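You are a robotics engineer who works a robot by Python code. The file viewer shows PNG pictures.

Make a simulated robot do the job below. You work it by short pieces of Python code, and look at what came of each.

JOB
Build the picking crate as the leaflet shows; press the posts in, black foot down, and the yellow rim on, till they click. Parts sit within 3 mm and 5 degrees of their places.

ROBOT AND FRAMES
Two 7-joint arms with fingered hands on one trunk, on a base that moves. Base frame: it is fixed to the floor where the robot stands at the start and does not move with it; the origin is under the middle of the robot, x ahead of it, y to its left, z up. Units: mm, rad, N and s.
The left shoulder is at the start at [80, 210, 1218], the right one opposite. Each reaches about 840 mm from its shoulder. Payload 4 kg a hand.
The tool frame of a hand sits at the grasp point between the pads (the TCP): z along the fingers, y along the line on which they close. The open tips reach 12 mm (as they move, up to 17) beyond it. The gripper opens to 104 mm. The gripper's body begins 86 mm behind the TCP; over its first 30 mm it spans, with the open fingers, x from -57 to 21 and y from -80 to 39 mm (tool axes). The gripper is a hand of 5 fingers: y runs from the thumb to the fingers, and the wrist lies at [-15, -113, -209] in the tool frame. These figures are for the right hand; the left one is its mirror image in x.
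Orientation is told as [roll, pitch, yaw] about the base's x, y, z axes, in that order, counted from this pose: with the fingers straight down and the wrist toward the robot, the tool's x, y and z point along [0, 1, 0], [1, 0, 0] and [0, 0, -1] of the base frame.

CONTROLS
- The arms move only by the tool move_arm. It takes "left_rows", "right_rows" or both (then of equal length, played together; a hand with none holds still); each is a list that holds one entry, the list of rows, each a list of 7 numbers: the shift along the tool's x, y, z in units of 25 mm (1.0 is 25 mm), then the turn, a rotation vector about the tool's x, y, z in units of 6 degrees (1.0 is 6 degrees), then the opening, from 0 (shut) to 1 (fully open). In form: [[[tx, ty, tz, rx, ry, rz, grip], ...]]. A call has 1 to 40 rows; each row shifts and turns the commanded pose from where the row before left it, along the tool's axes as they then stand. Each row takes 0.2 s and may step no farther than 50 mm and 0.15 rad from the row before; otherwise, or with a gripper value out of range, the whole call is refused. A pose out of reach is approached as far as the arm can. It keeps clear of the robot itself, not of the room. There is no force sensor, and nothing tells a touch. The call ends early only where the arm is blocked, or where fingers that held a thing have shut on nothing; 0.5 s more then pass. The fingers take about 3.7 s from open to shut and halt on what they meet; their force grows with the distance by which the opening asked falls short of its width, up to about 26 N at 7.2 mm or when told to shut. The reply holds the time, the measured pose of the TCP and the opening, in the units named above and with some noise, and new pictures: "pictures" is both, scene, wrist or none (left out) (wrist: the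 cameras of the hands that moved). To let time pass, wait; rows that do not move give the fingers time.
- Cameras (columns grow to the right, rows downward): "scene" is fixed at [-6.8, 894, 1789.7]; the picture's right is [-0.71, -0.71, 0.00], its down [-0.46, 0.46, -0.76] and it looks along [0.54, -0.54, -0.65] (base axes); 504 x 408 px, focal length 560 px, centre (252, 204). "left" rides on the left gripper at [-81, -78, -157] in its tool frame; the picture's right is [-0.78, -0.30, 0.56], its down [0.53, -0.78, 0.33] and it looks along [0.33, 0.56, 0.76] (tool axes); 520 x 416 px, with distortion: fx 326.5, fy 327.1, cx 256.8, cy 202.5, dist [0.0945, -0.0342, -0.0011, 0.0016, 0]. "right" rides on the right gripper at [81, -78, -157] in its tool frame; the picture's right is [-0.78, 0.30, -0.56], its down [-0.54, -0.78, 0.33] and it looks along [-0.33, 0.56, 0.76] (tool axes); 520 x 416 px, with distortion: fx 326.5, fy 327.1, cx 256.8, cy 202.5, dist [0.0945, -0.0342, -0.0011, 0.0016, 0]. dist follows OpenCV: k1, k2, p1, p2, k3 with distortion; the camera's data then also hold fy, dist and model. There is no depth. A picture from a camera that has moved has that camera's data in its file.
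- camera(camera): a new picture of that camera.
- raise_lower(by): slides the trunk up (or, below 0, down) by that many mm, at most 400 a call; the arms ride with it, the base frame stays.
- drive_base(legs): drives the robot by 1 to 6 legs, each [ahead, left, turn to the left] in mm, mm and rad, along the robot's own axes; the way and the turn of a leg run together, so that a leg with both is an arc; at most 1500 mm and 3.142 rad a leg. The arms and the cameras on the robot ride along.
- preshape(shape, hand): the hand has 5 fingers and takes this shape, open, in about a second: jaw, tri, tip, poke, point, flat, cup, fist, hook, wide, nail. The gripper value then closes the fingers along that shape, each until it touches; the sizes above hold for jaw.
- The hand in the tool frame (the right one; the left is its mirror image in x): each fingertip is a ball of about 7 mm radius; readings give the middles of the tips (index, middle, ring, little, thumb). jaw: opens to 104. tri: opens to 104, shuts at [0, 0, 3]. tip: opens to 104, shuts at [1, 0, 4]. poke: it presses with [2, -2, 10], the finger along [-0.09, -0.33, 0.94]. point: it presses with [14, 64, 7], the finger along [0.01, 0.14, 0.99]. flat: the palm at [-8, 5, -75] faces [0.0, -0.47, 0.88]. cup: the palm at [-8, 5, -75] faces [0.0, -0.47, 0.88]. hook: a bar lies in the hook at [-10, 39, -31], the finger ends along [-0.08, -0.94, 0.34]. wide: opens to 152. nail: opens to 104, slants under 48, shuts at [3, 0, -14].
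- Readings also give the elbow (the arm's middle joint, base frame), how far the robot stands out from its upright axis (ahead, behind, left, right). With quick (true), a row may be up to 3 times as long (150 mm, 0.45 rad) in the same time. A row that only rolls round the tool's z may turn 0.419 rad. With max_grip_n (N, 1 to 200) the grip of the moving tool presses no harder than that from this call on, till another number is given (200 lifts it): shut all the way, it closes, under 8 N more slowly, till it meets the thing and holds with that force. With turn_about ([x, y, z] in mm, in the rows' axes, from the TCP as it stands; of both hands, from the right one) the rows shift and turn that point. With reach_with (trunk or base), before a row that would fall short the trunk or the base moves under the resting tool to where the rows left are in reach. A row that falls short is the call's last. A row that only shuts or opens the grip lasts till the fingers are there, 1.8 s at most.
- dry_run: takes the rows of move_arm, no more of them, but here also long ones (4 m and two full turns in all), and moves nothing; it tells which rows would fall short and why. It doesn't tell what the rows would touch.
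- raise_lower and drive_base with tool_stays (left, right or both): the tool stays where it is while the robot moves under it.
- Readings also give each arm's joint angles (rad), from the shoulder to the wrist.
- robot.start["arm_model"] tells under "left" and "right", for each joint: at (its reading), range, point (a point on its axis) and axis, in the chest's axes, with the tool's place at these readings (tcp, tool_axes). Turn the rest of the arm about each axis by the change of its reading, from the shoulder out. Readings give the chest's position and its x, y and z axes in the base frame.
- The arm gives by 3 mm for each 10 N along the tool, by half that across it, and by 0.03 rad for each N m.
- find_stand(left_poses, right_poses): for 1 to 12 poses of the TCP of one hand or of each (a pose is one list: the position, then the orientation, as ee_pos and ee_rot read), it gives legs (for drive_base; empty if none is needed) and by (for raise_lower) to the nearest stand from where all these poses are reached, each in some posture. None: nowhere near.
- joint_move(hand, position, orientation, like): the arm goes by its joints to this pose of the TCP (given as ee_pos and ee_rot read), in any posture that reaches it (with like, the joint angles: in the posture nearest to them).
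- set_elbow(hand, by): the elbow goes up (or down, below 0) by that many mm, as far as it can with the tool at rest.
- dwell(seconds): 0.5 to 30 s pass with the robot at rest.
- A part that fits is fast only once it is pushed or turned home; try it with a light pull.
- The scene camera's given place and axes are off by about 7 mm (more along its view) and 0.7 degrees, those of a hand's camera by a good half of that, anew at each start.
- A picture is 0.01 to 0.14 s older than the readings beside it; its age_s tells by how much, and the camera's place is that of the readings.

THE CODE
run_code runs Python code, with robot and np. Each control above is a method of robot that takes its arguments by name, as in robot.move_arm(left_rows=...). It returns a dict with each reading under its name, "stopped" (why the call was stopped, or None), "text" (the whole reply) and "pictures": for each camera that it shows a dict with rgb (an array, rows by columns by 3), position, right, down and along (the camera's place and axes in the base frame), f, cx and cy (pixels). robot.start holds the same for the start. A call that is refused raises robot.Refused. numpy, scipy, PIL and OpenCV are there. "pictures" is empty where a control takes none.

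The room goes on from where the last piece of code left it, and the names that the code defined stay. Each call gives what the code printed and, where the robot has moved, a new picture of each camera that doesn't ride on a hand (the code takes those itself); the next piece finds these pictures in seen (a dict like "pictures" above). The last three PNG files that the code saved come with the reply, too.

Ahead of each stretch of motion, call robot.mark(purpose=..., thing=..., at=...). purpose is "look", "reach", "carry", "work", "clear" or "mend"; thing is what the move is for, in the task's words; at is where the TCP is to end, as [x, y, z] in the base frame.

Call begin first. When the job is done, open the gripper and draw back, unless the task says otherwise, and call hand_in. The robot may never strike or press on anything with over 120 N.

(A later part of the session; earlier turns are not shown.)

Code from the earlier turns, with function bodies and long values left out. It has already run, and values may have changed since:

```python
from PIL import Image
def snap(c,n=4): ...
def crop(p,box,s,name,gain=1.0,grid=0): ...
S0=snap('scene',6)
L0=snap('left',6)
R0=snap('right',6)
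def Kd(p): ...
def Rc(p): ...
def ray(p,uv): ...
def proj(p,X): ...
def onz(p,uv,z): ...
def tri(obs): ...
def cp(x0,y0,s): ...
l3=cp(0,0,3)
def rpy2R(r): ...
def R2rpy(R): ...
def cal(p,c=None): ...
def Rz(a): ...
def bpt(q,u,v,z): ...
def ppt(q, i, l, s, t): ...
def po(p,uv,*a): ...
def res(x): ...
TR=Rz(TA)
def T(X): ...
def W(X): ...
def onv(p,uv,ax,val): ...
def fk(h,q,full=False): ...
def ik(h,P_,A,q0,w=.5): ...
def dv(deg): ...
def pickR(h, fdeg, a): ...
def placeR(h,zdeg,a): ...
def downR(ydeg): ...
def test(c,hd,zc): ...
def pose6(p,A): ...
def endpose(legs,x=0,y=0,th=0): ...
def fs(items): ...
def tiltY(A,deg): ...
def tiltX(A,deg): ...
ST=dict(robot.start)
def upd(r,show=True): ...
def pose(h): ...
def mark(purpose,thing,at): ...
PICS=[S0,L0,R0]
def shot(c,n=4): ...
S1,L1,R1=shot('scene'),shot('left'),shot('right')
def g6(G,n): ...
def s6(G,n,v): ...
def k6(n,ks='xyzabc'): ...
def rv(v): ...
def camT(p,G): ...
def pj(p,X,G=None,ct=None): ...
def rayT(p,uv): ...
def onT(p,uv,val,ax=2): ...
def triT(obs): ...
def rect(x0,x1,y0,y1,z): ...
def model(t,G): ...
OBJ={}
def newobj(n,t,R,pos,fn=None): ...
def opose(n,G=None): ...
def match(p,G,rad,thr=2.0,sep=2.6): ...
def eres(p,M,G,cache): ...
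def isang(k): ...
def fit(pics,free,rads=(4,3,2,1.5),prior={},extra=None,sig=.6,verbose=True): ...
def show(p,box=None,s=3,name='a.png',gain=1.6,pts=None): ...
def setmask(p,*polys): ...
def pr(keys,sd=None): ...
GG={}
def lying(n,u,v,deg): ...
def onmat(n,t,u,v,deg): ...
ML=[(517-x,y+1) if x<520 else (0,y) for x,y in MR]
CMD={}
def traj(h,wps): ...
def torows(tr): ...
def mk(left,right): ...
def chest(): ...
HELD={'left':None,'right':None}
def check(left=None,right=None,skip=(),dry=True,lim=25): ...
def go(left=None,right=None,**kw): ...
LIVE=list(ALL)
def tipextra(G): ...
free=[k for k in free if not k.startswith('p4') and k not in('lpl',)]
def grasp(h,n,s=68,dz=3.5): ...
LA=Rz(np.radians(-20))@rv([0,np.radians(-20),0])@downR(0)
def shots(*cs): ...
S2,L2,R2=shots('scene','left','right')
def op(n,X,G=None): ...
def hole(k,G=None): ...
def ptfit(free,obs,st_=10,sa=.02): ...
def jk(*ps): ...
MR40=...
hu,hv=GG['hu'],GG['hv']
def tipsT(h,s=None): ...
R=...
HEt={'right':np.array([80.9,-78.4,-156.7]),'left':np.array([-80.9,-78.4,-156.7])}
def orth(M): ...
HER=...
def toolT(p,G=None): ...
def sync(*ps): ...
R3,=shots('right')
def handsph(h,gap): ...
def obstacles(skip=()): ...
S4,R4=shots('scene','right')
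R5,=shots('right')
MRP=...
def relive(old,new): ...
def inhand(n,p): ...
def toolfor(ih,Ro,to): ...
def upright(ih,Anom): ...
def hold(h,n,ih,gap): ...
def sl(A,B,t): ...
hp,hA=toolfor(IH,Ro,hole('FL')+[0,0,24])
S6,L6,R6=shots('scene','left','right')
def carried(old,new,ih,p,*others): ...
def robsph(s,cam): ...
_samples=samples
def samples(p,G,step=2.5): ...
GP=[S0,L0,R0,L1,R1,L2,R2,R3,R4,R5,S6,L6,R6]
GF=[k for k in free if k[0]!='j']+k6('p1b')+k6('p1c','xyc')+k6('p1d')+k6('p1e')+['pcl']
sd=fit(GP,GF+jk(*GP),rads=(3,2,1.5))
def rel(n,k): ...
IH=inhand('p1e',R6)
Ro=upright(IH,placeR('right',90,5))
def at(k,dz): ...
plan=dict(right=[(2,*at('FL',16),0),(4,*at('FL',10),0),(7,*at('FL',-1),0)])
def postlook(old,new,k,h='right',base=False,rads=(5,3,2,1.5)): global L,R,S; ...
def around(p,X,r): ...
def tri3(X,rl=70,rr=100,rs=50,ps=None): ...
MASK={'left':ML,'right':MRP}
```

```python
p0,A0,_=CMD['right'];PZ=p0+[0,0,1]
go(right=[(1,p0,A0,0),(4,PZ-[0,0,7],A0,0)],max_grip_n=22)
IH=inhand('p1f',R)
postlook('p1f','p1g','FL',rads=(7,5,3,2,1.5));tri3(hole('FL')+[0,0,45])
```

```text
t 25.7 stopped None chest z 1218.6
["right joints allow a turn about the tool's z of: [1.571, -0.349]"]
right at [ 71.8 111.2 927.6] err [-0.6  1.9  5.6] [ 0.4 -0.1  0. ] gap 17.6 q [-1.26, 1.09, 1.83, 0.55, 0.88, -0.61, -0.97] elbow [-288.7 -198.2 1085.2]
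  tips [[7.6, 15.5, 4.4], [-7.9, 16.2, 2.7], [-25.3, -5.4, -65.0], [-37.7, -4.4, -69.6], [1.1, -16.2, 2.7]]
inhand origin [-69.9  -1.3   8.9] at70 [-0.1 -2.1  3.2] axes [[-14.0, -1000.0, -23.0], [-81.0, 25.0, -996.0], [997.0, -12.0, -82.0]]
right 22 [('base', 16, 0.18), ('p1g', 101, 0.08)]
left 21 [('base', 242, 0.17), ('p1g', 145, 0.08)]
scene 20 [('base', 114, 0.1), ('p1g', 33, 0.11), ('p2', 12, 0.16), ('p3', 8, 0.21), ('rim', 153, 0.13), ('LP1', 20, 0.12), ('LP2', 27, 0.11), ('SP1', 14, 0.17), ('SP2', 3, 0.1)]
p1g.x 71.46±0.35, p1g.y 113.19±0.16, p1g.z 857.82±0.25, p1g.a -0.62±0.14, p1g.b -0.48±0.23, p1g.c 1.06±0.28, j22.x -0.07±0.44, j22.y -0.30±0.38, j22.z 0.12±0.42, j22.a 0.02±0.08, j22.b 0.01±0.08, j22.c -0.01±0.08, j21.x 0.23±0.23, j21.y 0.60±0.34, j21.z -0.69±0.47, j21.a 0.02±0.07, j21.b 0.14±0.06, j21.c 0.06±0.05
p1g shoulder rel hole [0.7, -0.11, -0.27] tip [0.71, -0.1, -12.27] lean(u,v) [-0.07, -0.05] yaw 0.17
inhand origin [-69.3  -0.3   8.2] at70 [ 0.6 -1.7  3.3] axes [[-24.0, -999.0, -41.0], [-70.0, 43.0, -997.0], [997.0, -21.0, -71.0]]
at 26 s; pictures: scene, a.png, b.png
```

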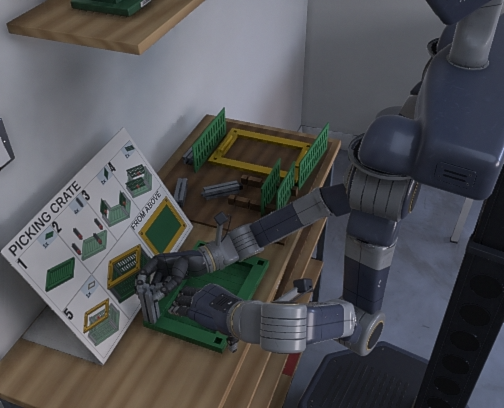

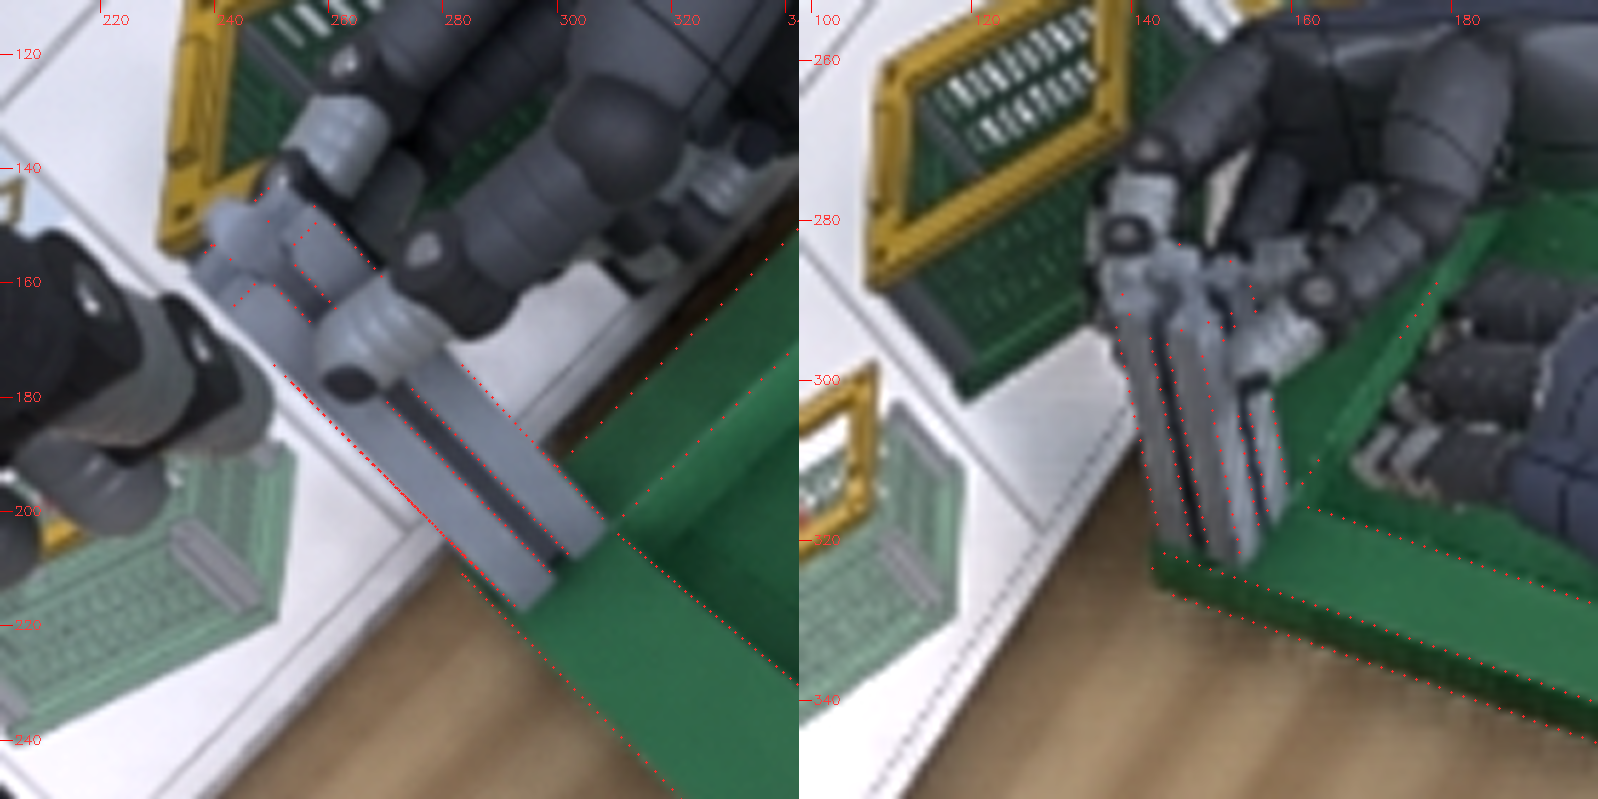

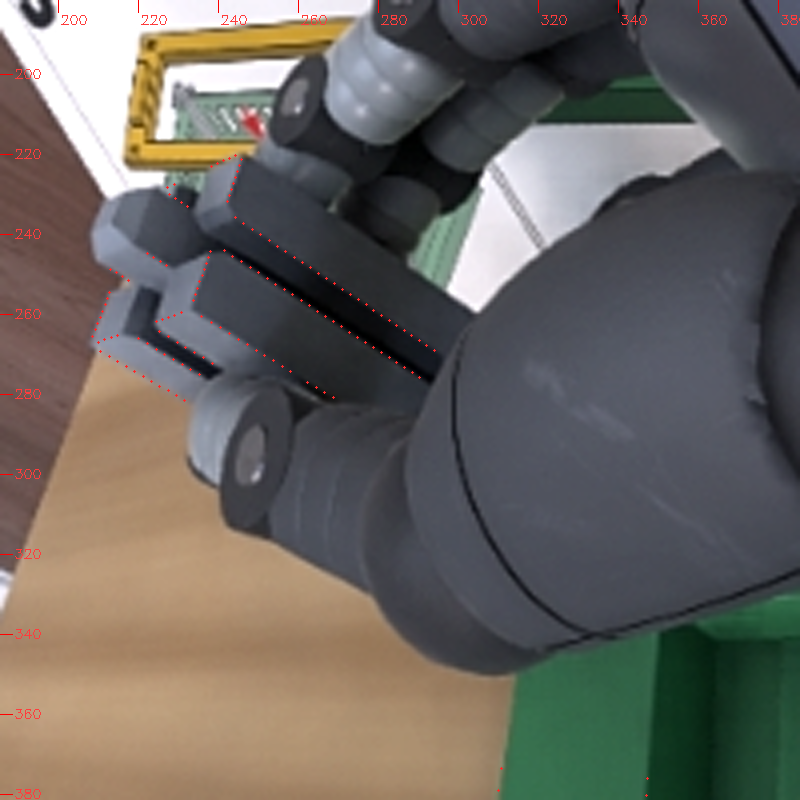

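```python
Lp=L
go(right=[(2,PZ+[0,0,2.5],A0,0)],max_grip_n=12)
def pulllook(n,k,h='right'):
    # base and post are fitted apart; tells whether the base came up with the post
    global S,L,R
    S,L,R=shots('scene','left','right');own=R if h=='right' else L
    t,A=toolT(own);newobj('tp','post',A@IH[0],t+A@IH[1]);Rb,tb=opose('base');newobj('tb','base',Rb,tb)
    for q in(S,L,R): q['objs']=['tp' if o==n else 'tb' if o=='base' else o for o in LIVE];q['skip']=['p4']+FIXED
    setmask(L,MASK['left']);setmask(R,MASK['right'])
    oth,prev=(L,Lp) if h=='right' else (R,Rp)
    for kk in('position','right','down','along'): oth[kk]=prev[kk]
    oth.pop('_R',None);s6(GG,'j%d'%oth['id'],g6(GG,'j%d'%prev['id']))
    fr=k6('tp')+k6('tb')+jk(own);sd=fit([R,L,S],fr,rads=(5,4,3,2,1.5));pr(fr,sd)
    hk=[GG['hu']*(1 if k[0]=='F' else -1),GG['hv']*(1 if k[1]=='L' else -1),0]
    print('base corner moved',op('tb',hk)-hole(k),'post rel corner',opose('tp')[1]-op('tb',hk))
FIXED=[];IH=inhand('p1g',R)
pulllook('p1g','FL');tri3(hole('FL')+[0,0,25])
```

```text
t 26.7 stopped None chest z 1218.1
["right joints allow a turn about the tool's z of: [1.571, -0.349]"]
right at [ 72.5 110.6 931.1] err [ 0.   1.3 -0.4] [0.1 0.2 0.2] gap 17.8 q [-1.28, 1.1, 1.83, 0.6, 0.85, -0.6, -0.93] elbow [-293.8 -194.1 1083.6]
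  tips [[7.6, 15.5, 4.4], [-8.2, 15.2, 4.9], [-25.3, -5.4, -65.0], [-37.7, -4.4, -69.6], [-0.3, -17.6, 2.4]]
inhand origin [-69.3  -0.3   8.2] at70 [ 0.6 -1.7  3.3] axes [[-24.0, -999.0, -41.0], [-70.0, 43.0, -997.0], [997.0, -21.0, -71.0]]
right 25 [('tb', 18, 0.19), ('tp', 94, 0.07)]
left 24 [('tb', 249, 0.19), ('tp', 143, 0.09)]
scene 23 [('tb', 116, 0.11), ('tp', 32, 0.12), ('p2', 12, 0.18), ('p3', 8, 0.21), ('rim', 153, 0.13), ('LP1', 20, 0.1), ('LP2', 27, 0.1), ('SP1', 13, 0.15), ('SP2', 2, 0.37)]
tp.x 71.35±0.35, tp.y 113.12±0.12, tp.z 859.96±0.26, tp.a 0.49±0.13, tp.b -1.02±0.24, tp.c 0.12±0.28, tb.x -3.93±0.25, tb.y -1.70±0.07, tb.z 858.61±0.34, tb.a 0.07±0.14, tb.b -1.09±0.11, tb.c 0.03±0.07, j25.x -0.07±0.43, j25.y -0.69±0.38, j25.z -0.66±0.41, j25.a -0.03±0.08, j25.b 0.02±0.08, j25.c -0.01±0.08
base corner moved [ 0.2 -0.1  2.1] post rel corner [ 0.4 -0.1 -0.2]
at 27 s; pictures: scene, a.png, b.png
```

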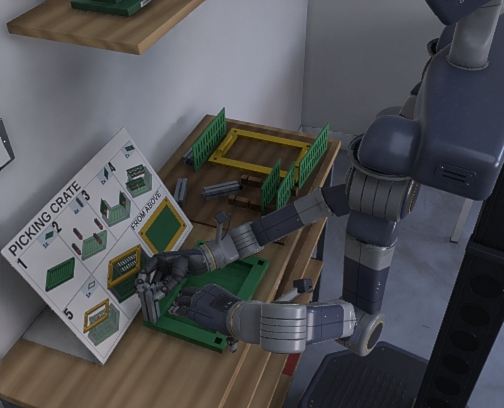

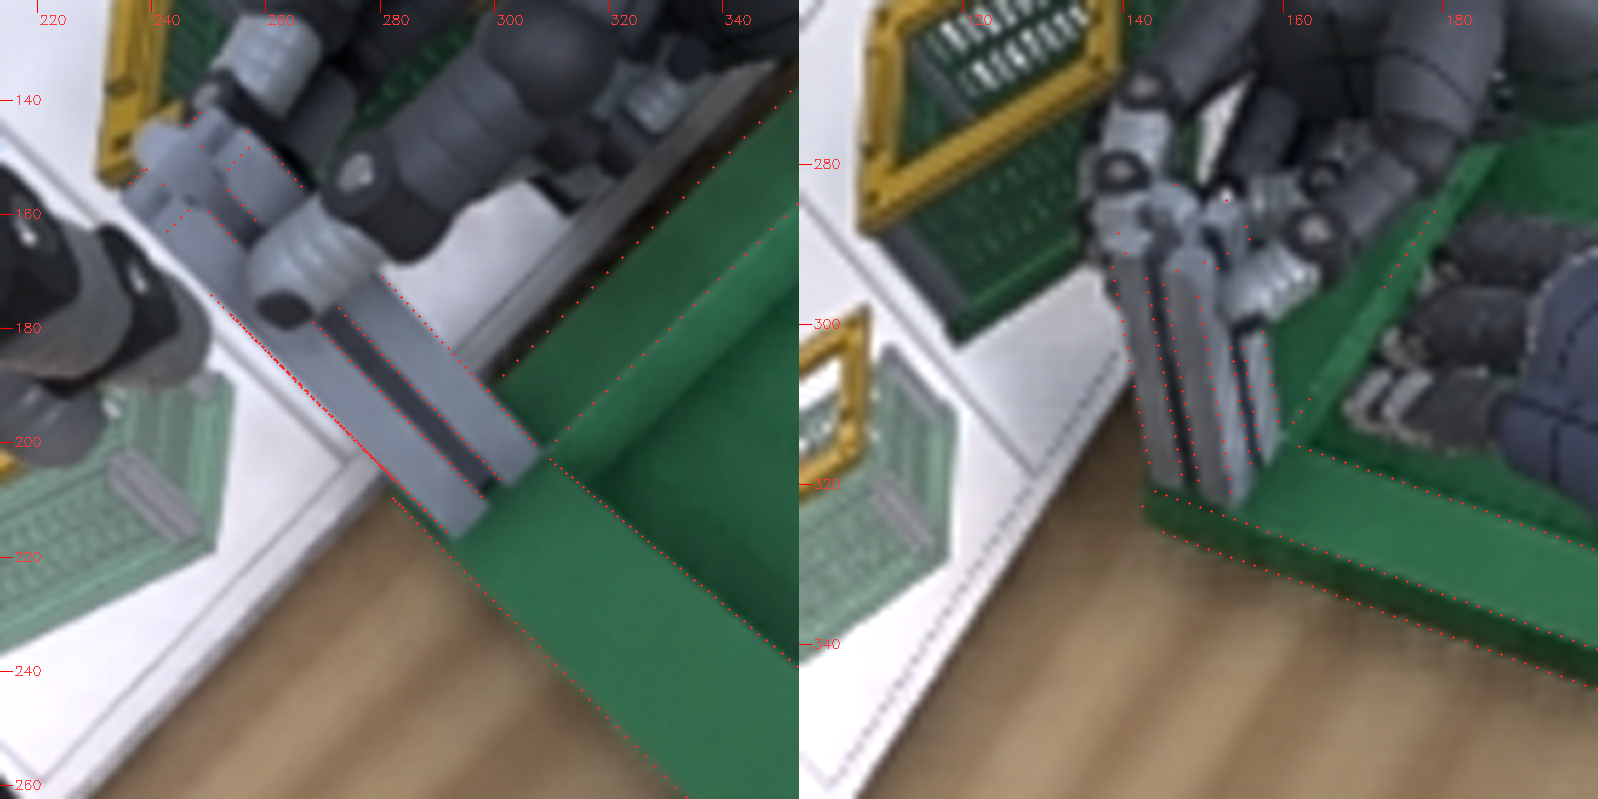

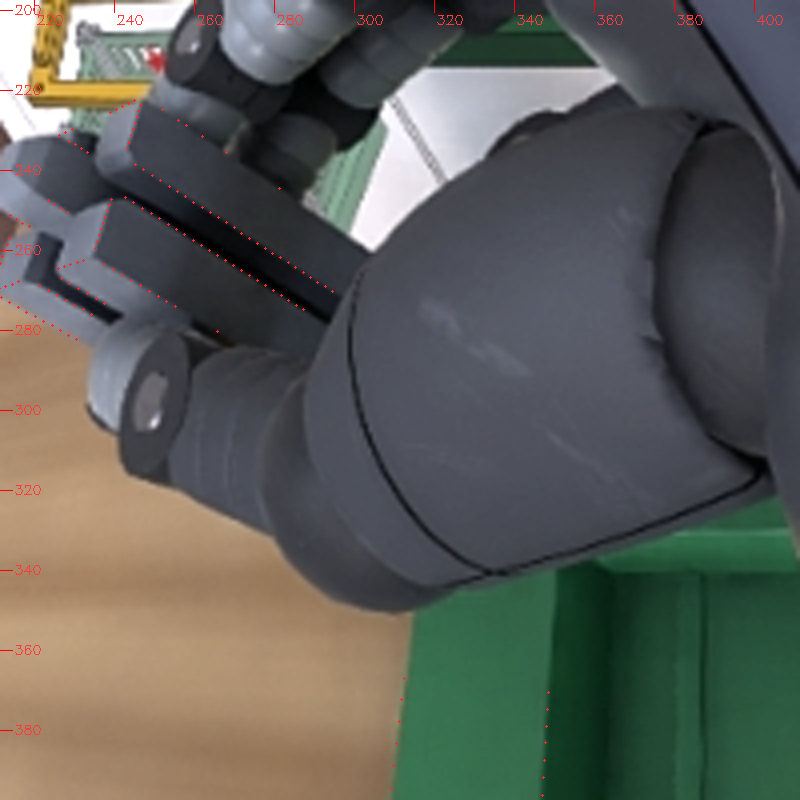

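```python
def seat(old,k):
    n='post'+k
    newobj(n,'post',np.eye(3),None,lambda G:(opose('base',G)[0],hole(k,G)));relive(old,n);FIXED.append(n)
seat('p1g','FL');HELD['right']=None
gp,gA=grasp('right','p2',s=70,dz=3.0);print(gp)
plan=dict(right=[(1,PZ,A0,0),(2,PZ,A0,.38),(4,PZ+[-2,-35,12],A0,.4),(7,[62,-90,995],sl(A0,gA,.2),.4),(14,[95,-270,975],sl(A0,gA,.72),.4),(18,gp+[0,0,45],gA,.38)],
 left=[(4,None,None,None),(14,[-190,175,990],LA,1.)])
check(**plan)
```

```text
[ 129.9 -304.6  864.3]
left ikerr 49.5 reach 291 q [ 1.9  0.2 -0.2  2.1  1.3 -2.  -1.1] elbow [-341.2   14.3  921.2] {}
right ikerr 0.0 reach 566 q [-1.1  1.2  1.3  1.  -1.7 -1.2  1. ] elbow [-241.9 -206.4 1115. ] {'leaflet': (13.3, 'finger', 2), 'base': (13.2, 'wrist', 2), 'postFL': (-8.3, 'thumb', 1)}
arms (52, 'arm', 'arm', 6)
Traceback (most recent call last):
  File "code27", line 9, in <module>
    check(**plan)
    ~~~~~^^^^^^^^
AssertionError: (6, np.float64(69.63868787316125), np.float64(0.11519692011185172))
at 27 s; pictures: none, as the robot has not moved
```

```python
def armsph(h,p,A,gap,q0=None,own=False):
    Rb,tb=chest();q,e=ik(h,(np.array(p)-tb)@Rb,Rb.T@A,np.array(ST[h+'_joint angles']) if q0 is None else q0,w=2.)
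    pts=np.array(fk(h,q,1)[2])@Rb.T+tb;nm,S=handsph(h,gap);S[:,:3]=S[:,:3]@A.T+p
    ex=[(*(pts[3]+(pts[5]-pts[3])*s_),50) for s_ in np.linspace(.1,.9,6)]+[(*pts[3],62)]+[(*(pts[1]+(pts[3]-pts[1])*s_),55) for s_ in np.linspace(.2,.8,4)]
    return np.vstack([S,ex]),q,e
def los(X,c,C):
    X=np.atleast_2d(X);d=c-X;tt=np.clip(((C[None,:,:3]-X[:,None])*d[:,None]).sum(2)/(d*d).sum(1)[:,None],0,1)
    return (np.linalg.norm(X[:,None]+tt[...,None]*d[:,None]-C[None,:,:3],axis=2)-C[None,:,3]).min(1)
def sdist(a,b): return (np.linalg.norm(a[:,None,:3]-b[None,:,:3],axis=2)-a[:,None,3]-b[None,:,3]).min()
def view(h,p,A,X):
    ct=(A@HER[h],np.array(p)+A@HEt[h]);return pj(L0,X,ct=ct),ct[1]
def ori(yaw,pitch=0,roll=0): return Rz(np.radians(yaw))@rv([0,np.radians(-pitch),0])@rv([np.radians(roll),0,0])@downR(0)
Sr,_,_=armsph('right',hole('NL')+[0,0,85],placeR('right',90,5),20)
X=hole('NL')+np.array([[0,0,0],[0,0,60]]);cs=camT(S0,GG)[1]
for p,y,pi in [((-110,230,980),-30,25),((-130,220,960),-20,30),((-150,200,940),-20,40),((-160,160,930),-10,45),((-90,240,950),-45,30),((-150,250,940),-30,40),((-170,200,930),-15,50),((-140,260,930),-35,45)]:
    A=ori(y,pi);Sl,q,e=armsph('left',p,A,104);uv,c=view('left',p,A,X)
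    print(p,y,pi,'e',round(e),q,'uv',uv.round().tolist(),'d',round(np.linalg.norm(c-X[0])),'scene',los(X,cs,Sl),'own',los(X,c,Sr),'arms',round(sdist(Sl,Sr)))
```

```text
(-110, 230, 980) -30 25 e 0 [ 1.7  0.5 -0.3  1.6  1.4 -2.  -1.2] uv [[422.0, 222.0], [390.0, 176.0]] d 321 scene [-9.5  2.1] own [39.1  3.5] arms 71
(-130, 220, 960) -20 30 e 0 [ 1.7  0.3 -0.1  1.7  1.3 -2.  -1.2] uv [[417.0, 222.0], [381.0, 170.0]] d 304 scene [-5.4  8.7] own [40.3  4.5] arms 46
(-150, 200, 940) -20 40 e 2 [ 1.9  0.2 -0.1  1.7  1.5 -2.  -1.3] uv [[387.0, 237.0], [346.0, 182.0]] d 299 scene [1.2 6.2] own [41.5  9.3] arms 24
(-160, 160, 930) -10 45 e 0 [ 1.7 -0.1  0.2  1.8  1.5 -2.  -1.4] uv [[361.0, 258.0], [318.0, 201.0]] d 288 scene [-6.3  8.6] own [41.4 10.3] arms -24
(-90, 240, 950) -45 30 e 0 [ 1.7  0.7 -0.5  1.3  1.5 -2.  -1.4] uv [[404.0, 206.0], [368.0, 155.0]] d 308 scene [22.5 35.3] own [41.1 10.3] arms 71
(-150, 250, 940) -30 40 e 14 [ 1.9  0.5 -0.2  1.3  1.5 -2.  -1.4] uv [[405.0, 205.0], [368.0, 152.0]] d 328 scene [11.6 39.8] own [41.6 10.3] arms 63
(-170, 200, 930) -15 50 e 6 [ 1.9  0.1  0.   1.6  1.6 -2.  -1.4] uv [[396.0, 242.0], [354.0, 184.0]] d 303 scene [ 3.4 28.2] own [41.6 10.3] arms 8
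(-140, 260, 930) -35 45 e 13 [ 1.9  0.6 -0.3  1.1  1.6 -2.  -1.5] uv [[409.0, 206.0], [371.0, 152.0]] d 326 scene [25.8 53.2] own [41.6 10.3] arms 73
at 27 s; pictures: none, as the robot has not moved
```

```python
plan=dict(right=[(1,PZ,A0,0),(2,PZ,A0,.38),(4,PZ+[-2,-35,12],A0,.4),(8,[62,-80,995],sl(A0,gA,.22),.4),(14,[95,-265,975],sl(A0,gA,.68),.4),(19,gp+[0,0,45],gA,.38)],
 left=[(4,None,None,None),(14,[-85,240,960],ori(-42,30),1.)])
check(**plan)
```

```text
left ikerr 0.0 reach 452 q [ 1.7  0.7 -0.4  1.3  1.5 -2.  -1.4] elbow [-343.4  135.6  968.6] {}
right ikerr 0.0 reach 566 q [-1.1  1.2  1.4  1.  -1.8 -1.2  1. ] elbow [-241.8 -204.6 1119.3] {'leaflet': (13.3, 'finger', 2), 'base': (13.2, 'wrist', 2), 'postFL': (-8.3, 'thumb', 1)}
arms (58, 'arm', 'arm', 6)
every row is in reach
left fingertips at the last pose, as now bent (base frame): [[519.0, 549.0, 986.0], [526.0, 564.0, 985.0], [531.0, 581.0, 989.0], [524.0, 599.0, 1004.0], [425.0, 589.0, 928.0]]
right fingertips at the last pose, as now bent (base frame): [[899.0, 155.0, 904.0], [893.0, 140.0, 905.0], [869.0, 140.0, 976.0], [864.0, 130.0, 982.0], [866.0, 163.0, 906.0]]
at 27 s; pictures: scene
```

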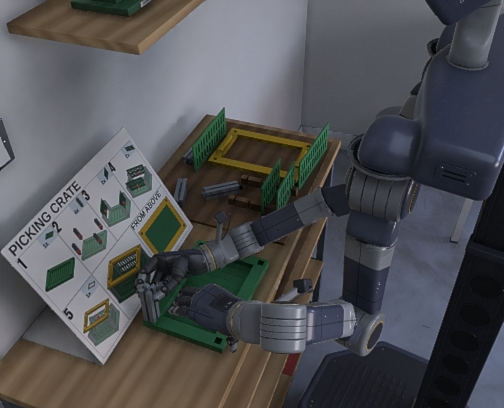

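```python
def shift(w,k): return [(x[0]-k,)+tuple(x[1:]) for x in w if x[0]>k]
mark('clear','first post',plan['right'][2][1]);go(right=plan['right'][:3])
mark('reach','second post',gp);go(right=shift(plan['right'],4),left=shift(plan['left'],4))
S,L,R=shots('scene','left','right');setmask(L,ML);setmask(R,MR40)
for q in(S,L,R):q['skip']=['p4']
BASE0=g6(GG,'base')
fr=jk(L,R)+k6('base','xyc');sd=fit([S,L,R],fr);pr(fr,sd);sync(L,R)
show(L,name='a.png');show(R,name='b.png');
```

```text
t 29.0 stopped None chest z 1218.1
["right joints allow a turn about the tool's z of: [1.92, -0.698]"]
right at [ 68.8  76.7 940.7] err [-1.6  2.4 -0.3] [0.1 0.1 0.2] gap 39.4 q [-1.36, 1.09, 1.81, 0.81, 0.75, -0.7, -0.73] elbow [-312.7 -188.9 1084.3]
  tips [[9.1, 28.1, 4.8], [-8.8, 27.3, 3.4], [-25.3, -6.6, -55.3], [-36.0, -8.0, -62.7], [-0.1, -28.8, 2.5]]
t 32.5 stopped None chest z 1219.4
["left joints allow a turn about the tool's z of: [1.745, -2.443]", "right joints allow a turn about the tool's z of: [0.698, -2.793]"]
left at [-85.6 238.9 958.3] err [-0.6 -1.1 -1.7] [0.1 0.2 0. ] gap 103.7 q [1.72, 0.63, -0.38, 1.33, 1.51, -2.01, -1.36] elbow [-336.5  130.9  966.4]
  tips [[-5.6, 58.7, 2.9], [10.8, 59.4, 3.7], [27.7, 59.6, 0.5], [43.4, 57.1, -19.2], [0.1, -58.7, 2.4]]
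right at [ 131.7 -302.9  908.8] err [ 1.7  1.7 -0.5] [-0.   0.3  0.4] gap 38.6 q [-1.11, 1.28, 1.43, 0.98, -1.82, -1.18, 0.96] elbow [-243.9 -202.4 1127.8]
  tips [[8.1, 27.1, 5.2], [-8.2, 27.1, 3.3], [-25.3, -6.6, -55.3], [-36.0, -8.0, -62.7], [0.3, -28.0, 3.2]]
scene 26 [('base', 203, 0.12), ('postFL', 37, 0.11), ('p2', 12, 0.24), ('p3', 9, 0.2), ('rim', 63, 0.12), ('LP1', 2, 0.23), ('LP2', 9, 0.14), ('SP1', 12, 0.2), ('SP2', 8, 0.23)]
left 27 [('base', 415, 0.13), ('postFL', 148, 0.16), ('p2', 37, 0.32), ('p3', 19, 0.26), ('rim', 5, 0.41), ('LP1', 5, 0.16)]
right 28 [('p2', 166, 0.07), ('p3', 190, 0.13), ('rim', 24, 0.36), ('LP1', 178, 0.2), ('LP2', 1, 0.79), ('SP1', 19, 0.16)]
j27.x 0.03±0.31, j27.y -0.25±0.27, j27.z 0.44±0.30, j27.a -0.01±0.03, j27.b -0.09±0.04, j27.c 0.05±0.05, j28.x -0.16±0.17, j28.y -0.38±0.15, j28.z -0.38±0.23, j28.a -0.05±0.05, j28.b -0.10±0.05, j28.c -0.02±0.02, base.x -4.98±0.13, base.y -0.48±0.16, base.c -0.01±0.06
sync left [-0.5 -0.9 -0.5] [-0.   0.1 -0. ]
sync right [ 2.2  0.8 -0.5] [0.  0.2 0.3]
at 33 s; pictures: scene, a.png, b.png
```

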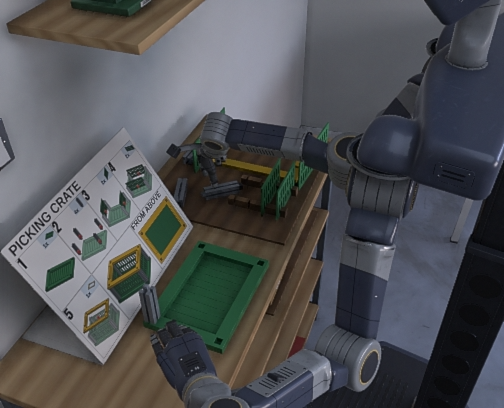

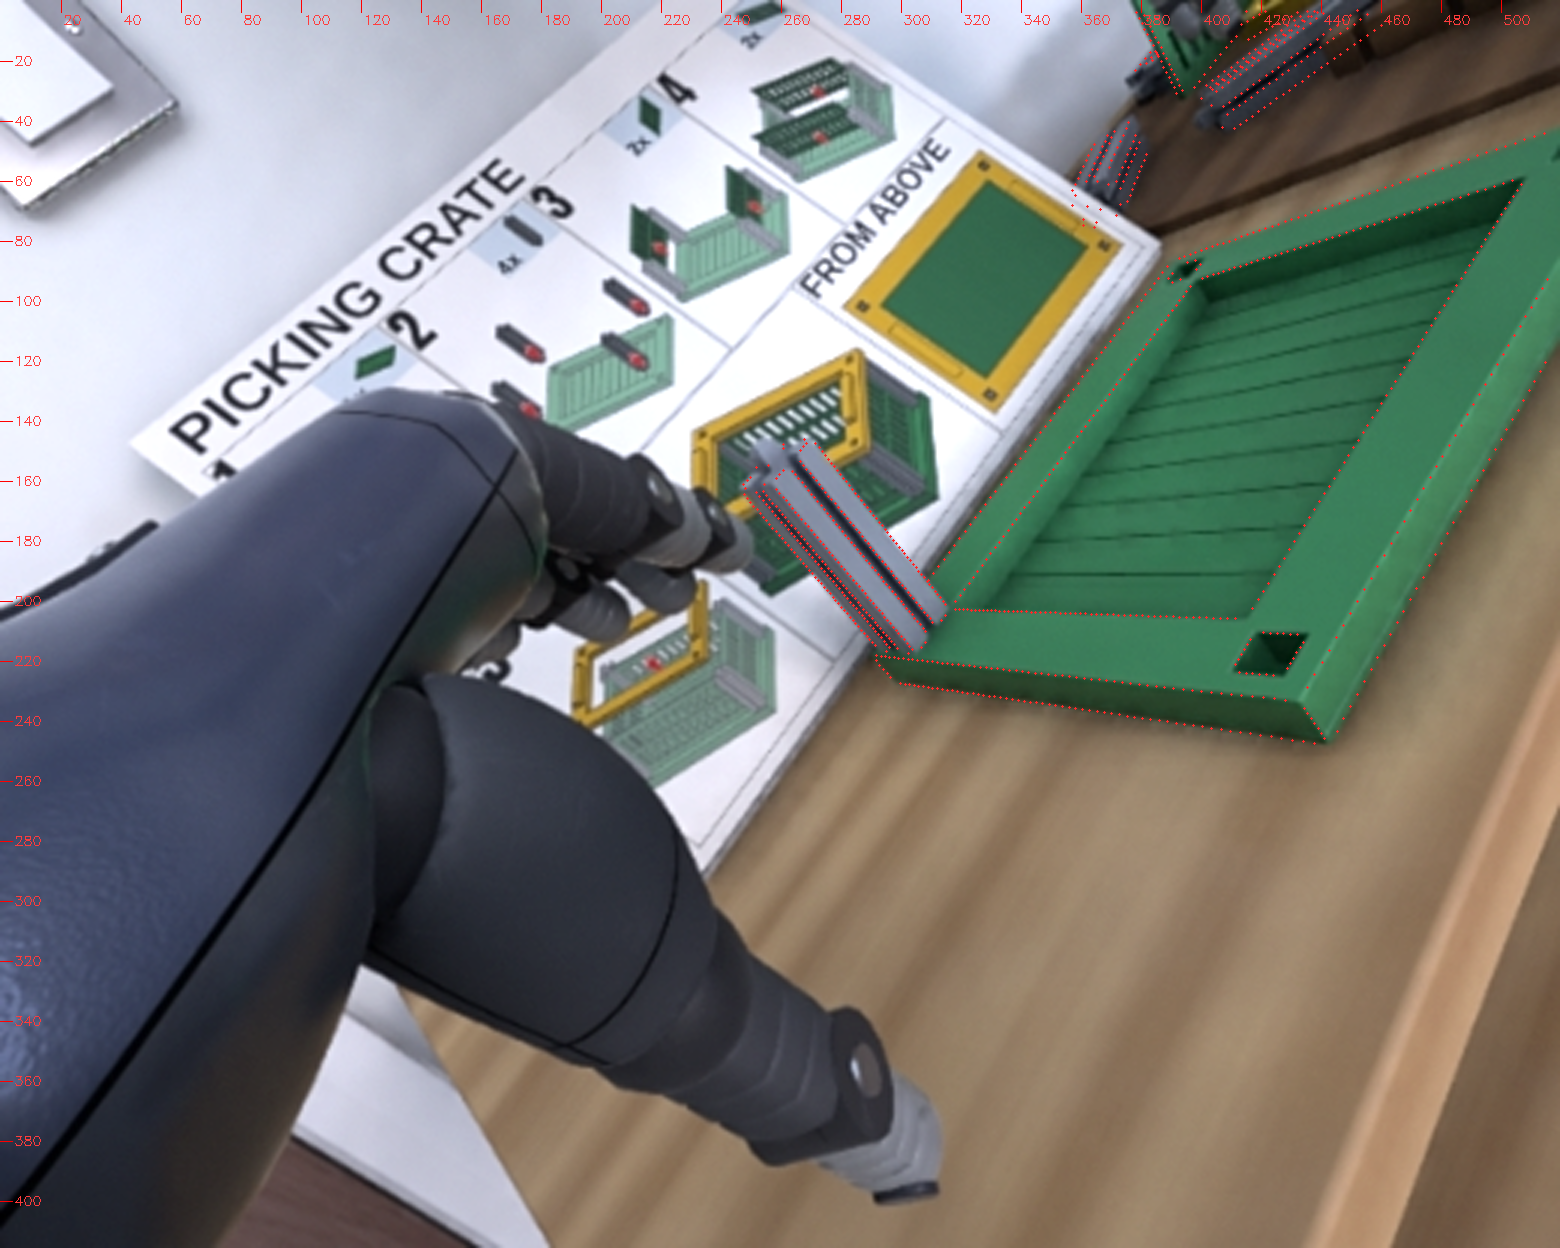

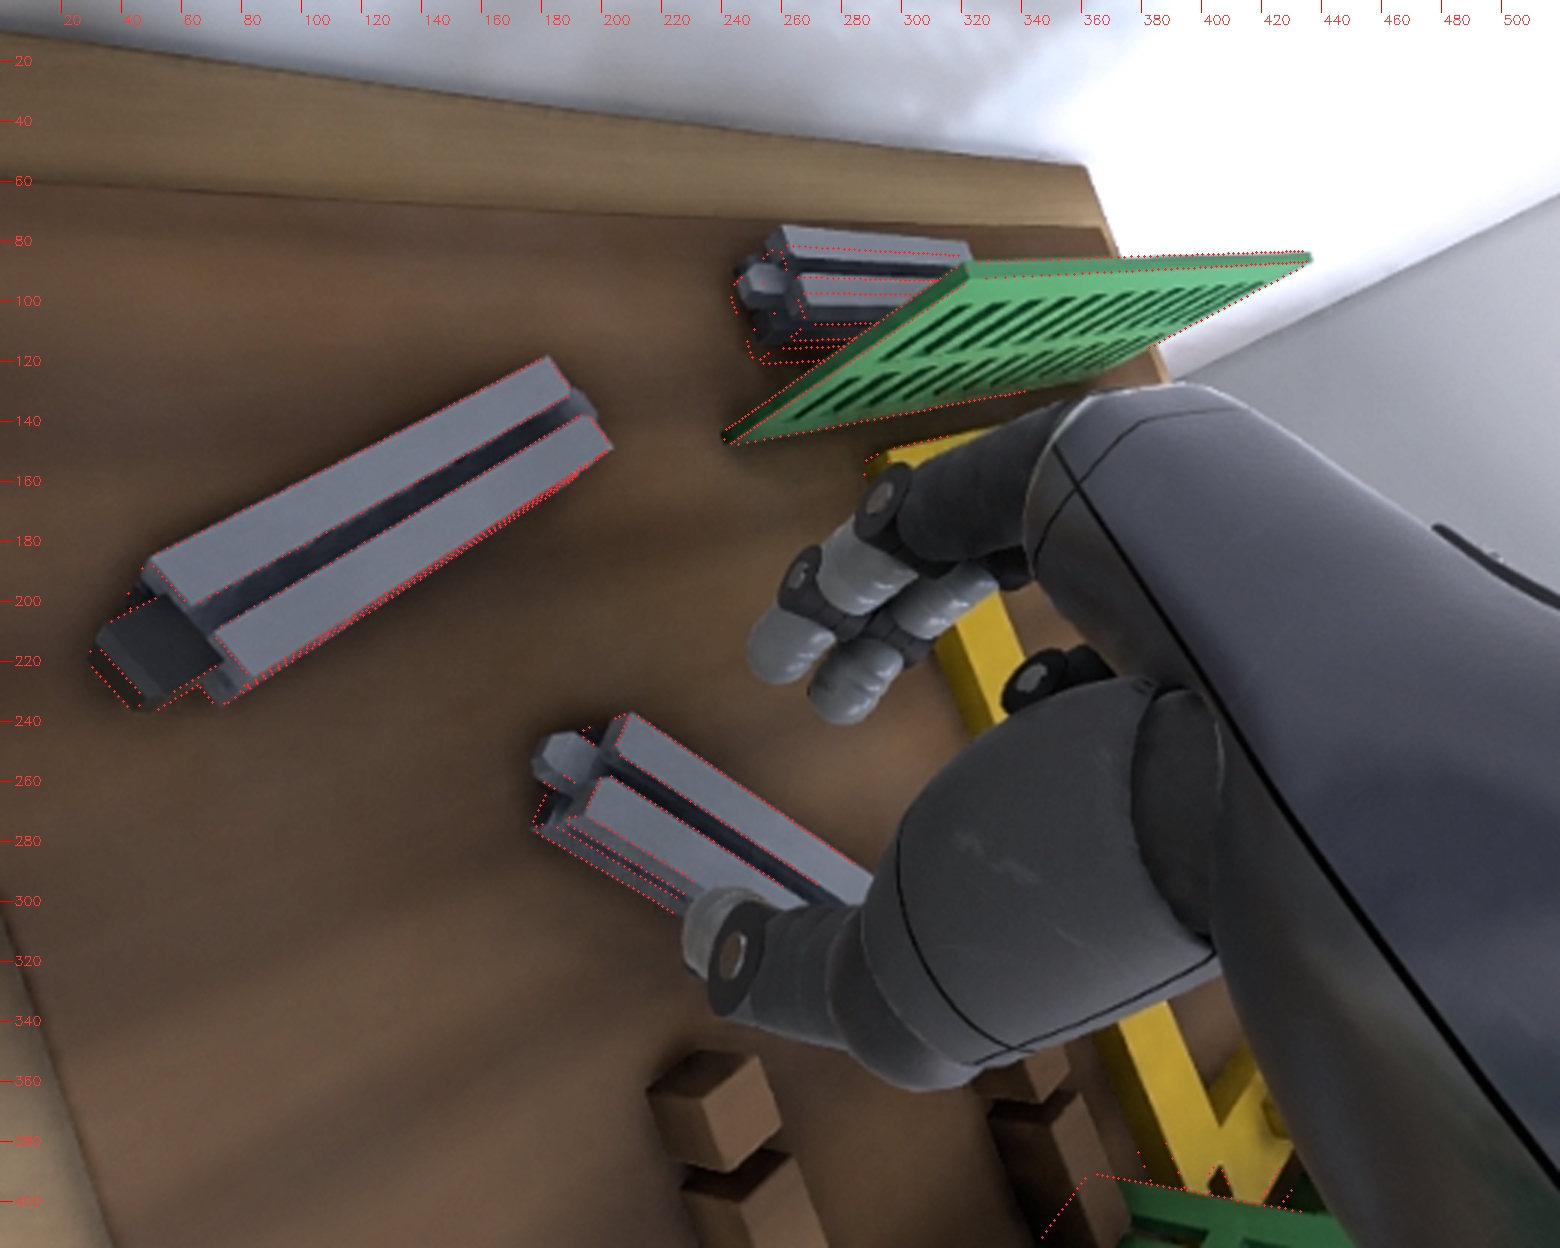

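```python
newobj('base0','base',np.eye(3),[0,0,0]);s6(GG,'base0',BASE0)
for q in PICS[:-3]: q['objs']=['base0' if o=='base' else o for o in q['objs']]
GF=[k.replace('base.','base0.') for k in GF]
ptfit(k6('p4','xyc'),[(R,'p4',[-12,12,91],l3(779,226)),(R,'p4',[12,12,91],l3(803,304)),(R,'p4',[-12,12,0],l3(967,241))],sa=.1)
R['skip']=[];R1['skip']=[];S0['skip']=[];sd=fit([R,R1,S0],k6('p4','xyc'));pr(k6('p4','xyc'),sd)
Rp2=R
gp,gA=grasp('right','p2',s=70,dz=3.0)
plan=dict(right=[(2,gp+[0,0,18],gA,.37),(5,gp,gA,.36),(6,gp,gA,0)])
check(**plan,dry=False)
go(**plan,max_grip_n=12)
def gripfit(old,new,h,mask,rads=(6,4,3,2,1.5)):
    p,=shots(h);setmask(p,mask);p['skip']=[old];fit([p],jk(p))
    R_,t_=opose(old);newobj(new,OBJ[old]['t'],R_,t_);relive(old,new);p['objs']=list(LIVE);p['skip']=[]
    pri={k:(GG[k],.03 if isang(k) else 3) for k in k6(new)}
    sd=fit([p],k6(new)+jk(p),rads=rads,prior=pri);pr(k6(new)+jk(p),sd);sync(p);return p,inhand(new,p)
R,IH=gripfit('p2','p2b','right',MRP)
show(R,(130,130,390,370),5,name='b.png');
```

```text
ptfit [-0.2 -0.3  0.9 -0.1 -1.   0.6]
p4.x 256.70, p4.y -447.71, p4.c -91.85
right 28 [('p2', 166, 0.07), ('p3', 190, 0.13), ('p4', 102, 0.14), ('rim', 23, 0.36), ('LP1', 179, 0.2), ('LP2', 1, 0.78), ('SP1', 19, 0.16)]
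right 5 [('p1', 179, 0.08), ('p2', 82, 0.07), ('p3', 117, 0.1), ('p4', 5, 0.18), ('rim', 245, 0.08), ('LP1', 58, 0.09), ('SP1', 53, 0.07), ('SP2', 87, 0.16)]
scene 0 [('base0', 270, 0.12), ('p1', 36, 0.14), ('p2', 12, 0.21), ('p3', 6, 0.13), ('p4', 5, 0.24), ('rim', 156, 0.13), ('LP1', 20, 0.1), ('LP2', 23, 0.08), ('SP1', 8, 0.2)]
p4.x 256.85±0.08, p4.y -449.29±0.30, p4.c -91.45±0.18
right ikerr 0.0 reach 522 q [-1.1  1.2  1.4  0.9 -1.8 -1.1  1. ] elbow [-240.4 -211.  1104.6] {'p2': (-8.0, 'thumb', 6), 'mat': (3.5, 'finger', 5), 'rack': (20.3, 'thumb', 5), 'table': (9.3, 'finger', 6)}
arms (152, 'arm', 'arm', 0)
t 35.4 stopped None chest z 1219.4
["right joints allow a turn about the tool's z of: [0.698, -2.618]"]
right at [ 129.7 -304.   862.7] err [-0.2  0.6 -1.6] [ 0.1  0.4 -0.1] gap 15.6 q [-1.09, 1.19, 1.43, 0.92, -1.78, -1.14, 1.04] elbow [-242.2 -207.  1106. ]
  tips [[8.3, 13.7, 4.9], [-8.3, 14.5, 3.9], [-25.0, -6.6, -59.6], [-36.1, -6.9, -66.5], [-1.7, -19.0, 3.8]]
right 29 [('p3', 227, 0.13), ('p4', 93, 0.1), ('rim', 36, 0.43), ('LP1', 194, 0.2), ('SP1', 1, 1.41)]
right 29 [('p2b', 88, 0.07), ('p3', 227, 0.13), ('p4', 93, 0.09), ('rim', 36, 0.43), ('LP1', 194, 0.19), ('SP1', 1, 1.39)]
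p2b.x 76.57±0.48, p2b.y -350.20±0.63, p2b.z 862.04±1.15, p2b.a -0.49±0.54, p2b.b 0.06±0.53, p2b.c 2.30±0.40, j29.x -1.06±0.12, j29.y 1.89±0.09, j29.z 1.58±0.23, j29.a -0.01±0.04, j29.b -0.17±0.04, j29.c -0.08±0.02
sync right [ 0.4  0.  -0.6] [ 0.1  0.  -0.1]
inhand origin [-70.1  -0.3   7.7] at70 [-0.4 -3.3  2.1] axes [[-42.0, -999.0, 11.0], [-80.0, -7.0, -997.0], [996.0, -42.0, -80.0]]
at 35 s; pictures: scene, b.png
```

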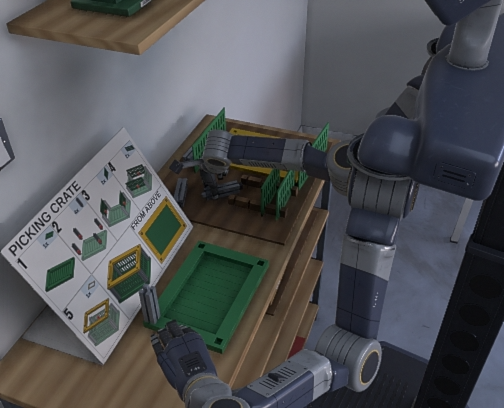

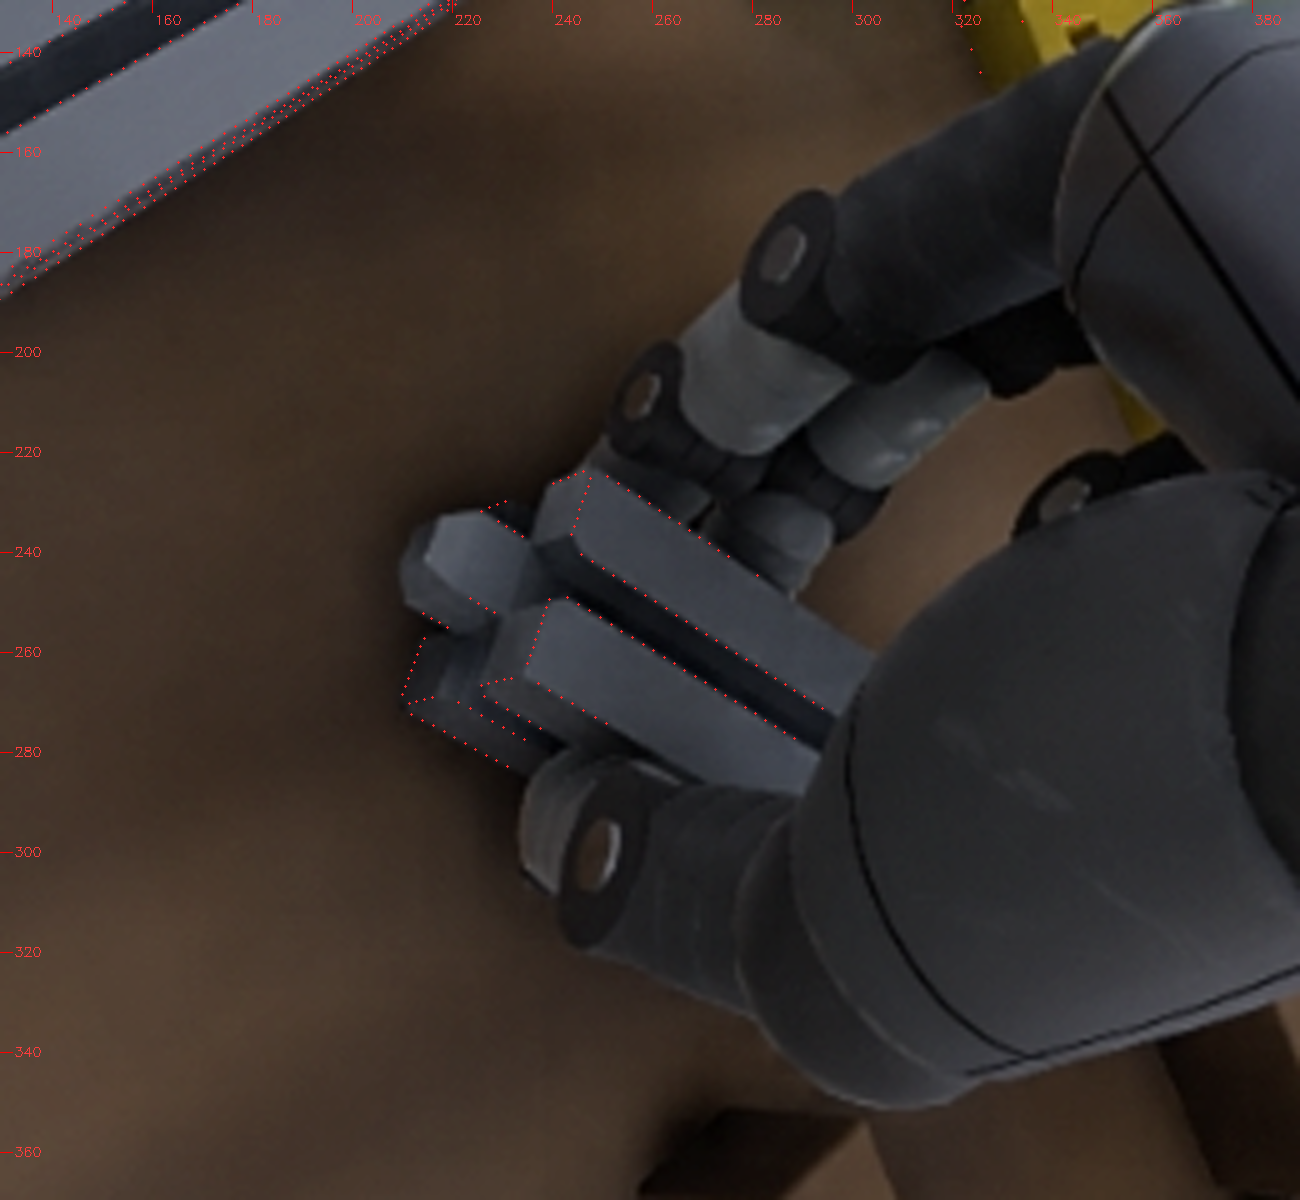

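```python
hold('right','p2b',IH,19)
Ro=upright(IH,placeR('right',90,5));hp,hA=at('NL',22)
p0,A0,_=CMD['right']
plan=dict(right=[(2,p0+[2,2,30],A0,0),(5,p0+[-10,30,110],sl(A0,hA,.14),0),(13,[-30,0,1005],sl(A0,hA,.68),0),(18,hp+[2,-6,18],hA,0),(20,hp,hA,0)])
check(**plan,skip=['p2b'])
```

```text
right ikerr 0.1 reach 523 q [-1.8  1.3  2.2  1.2  0.7 -0.8 -0.9] elbow [-416.1 -157.6 1144.2] {'table*': (3.0, 'held', 0), 'table': (8.6, 'finger', 0), 'mat*': (-2.8, 'held', 0), 'mat': (2.9, 'finger', 0), 'rack*': (13.8, 'held', 0), 'rack': (23.2, 'thumb', 0), 'base*': (7.0, 'held', 20)}
arms (69, 'finger', 'held', 19)
every row is in reach
right fingertips at the last pose, as now bent (base frame): [[540.0, 470.0, 958.0], [542.0, 468.0, 940.0], [546.0, 399.0, 931.0], [549.0, 393.0, 920.0], [511.0, 454.0, 950.0]]
at 35 s; pictures: scene
```

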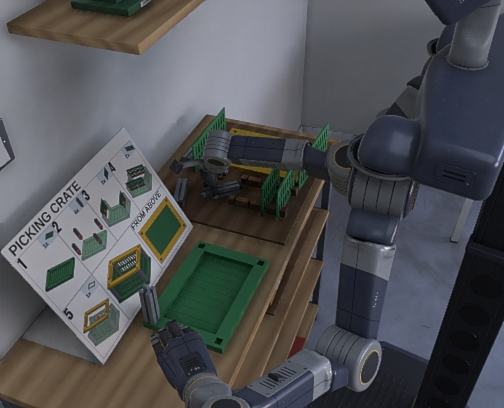

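```python
d=robot.dry_run(right_rows=[torows(traj('right',plan['right']+[(24,*at('NL',-7),0)]))])['text'];print(d[:200])
assert d.startswith('every row')
mark('carry','second post',at('NL',0)[0]);go(**plan)
postlook('p2b','p2c','NL');tri3(hole('NL')+[0,0,55],rl=85)
```

```text
every row is in reach
right fingertips at the last pose, as now bent (base frame): [[540.0, 470.0, 929.0], [542.0, 468.0, 912.0], [546.0, 399.0, 902.0], [549.0, 392.0, 891.0], [511.0, 454.0, 921.0]]
t 41.3 stopped None chest z 1219.0
["right joints allow a turn about the tool's z of: [2.967, -1.571]"]
right at [-76.9 113.5 950.3] err [-0.4  1.2 -0.2] [-0.2 -0.  -0.1] gap 15.9 q [-1.5, 0.44, 0.47, 1.18, -0.2, -0.09, 1.56] elbow [-371.2 -333.9  940.4]
  tips [[8.3, 13.7, 4.9], [-8.2, 14.5, 3.9], [-24.6, -4.8, -66.4], [-37.3, -5.8, -71.8], [1.0, -19.1, 3.5]]
right 32 [('base', 29, 0.28), ('postFL', 118, 0.15), ('p2c', 99, 0.09)]
left 31 [('base', 278, 0.16), ('postFL', 147, 0.12), ('p2c', 270, 0.09), ('rim', 2, 0.19), ('LP1', 1, 0.21)]
scene 30 [('base', 167, 0.11), ('postFL', 37, 0.12), ('p2c', 22, 0.15), ('p3', 8, 0.2), ('rim', 156, 0.13), ('LP1', 20, 0.11), ('LP2', 27, 0.1), ('SP1', 15, 0.19), ('SP2', 9, 0.22)]
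p2c.x -82.35±0.19, p2c.y 116.53±0.19, p2c.z 881.64±0.19, p2c.a 1.44±0.13, p2c.b 1.68±0.14, p2c.c -0.31±0.21, j32.x -0.70±0.34, j32.y 0.16±0.34, j32.z -0.05±0.36, j32.a -0.01±0.07, j32.b 0.08±0.05, j32.c 0.01±0.07, j31.x -0.54±0.25, j31.y 0.03±0.30, j31.z 0.55±0.32, j31.a -0.04±0.05, j31.b -0.09±0.05, j31.c 0.01±0.04
p2c shoulder rel hole [-2.57, 2.09, 23.55] tip [-2.93, 2.36, 11.56] lean(u,v) [1.71, -1.33] yaw -0.37
inhand origin [-68.9  -2.5   9. ] at70 [ 0.7 -3.5  1.6] axes [[-13.0, -1000.0, 14.0], [-106.0, -12.0, -994.0], [994.0, -15.0, -105.0]]
at 41 s; pictures: scene, a.png, b.png
```

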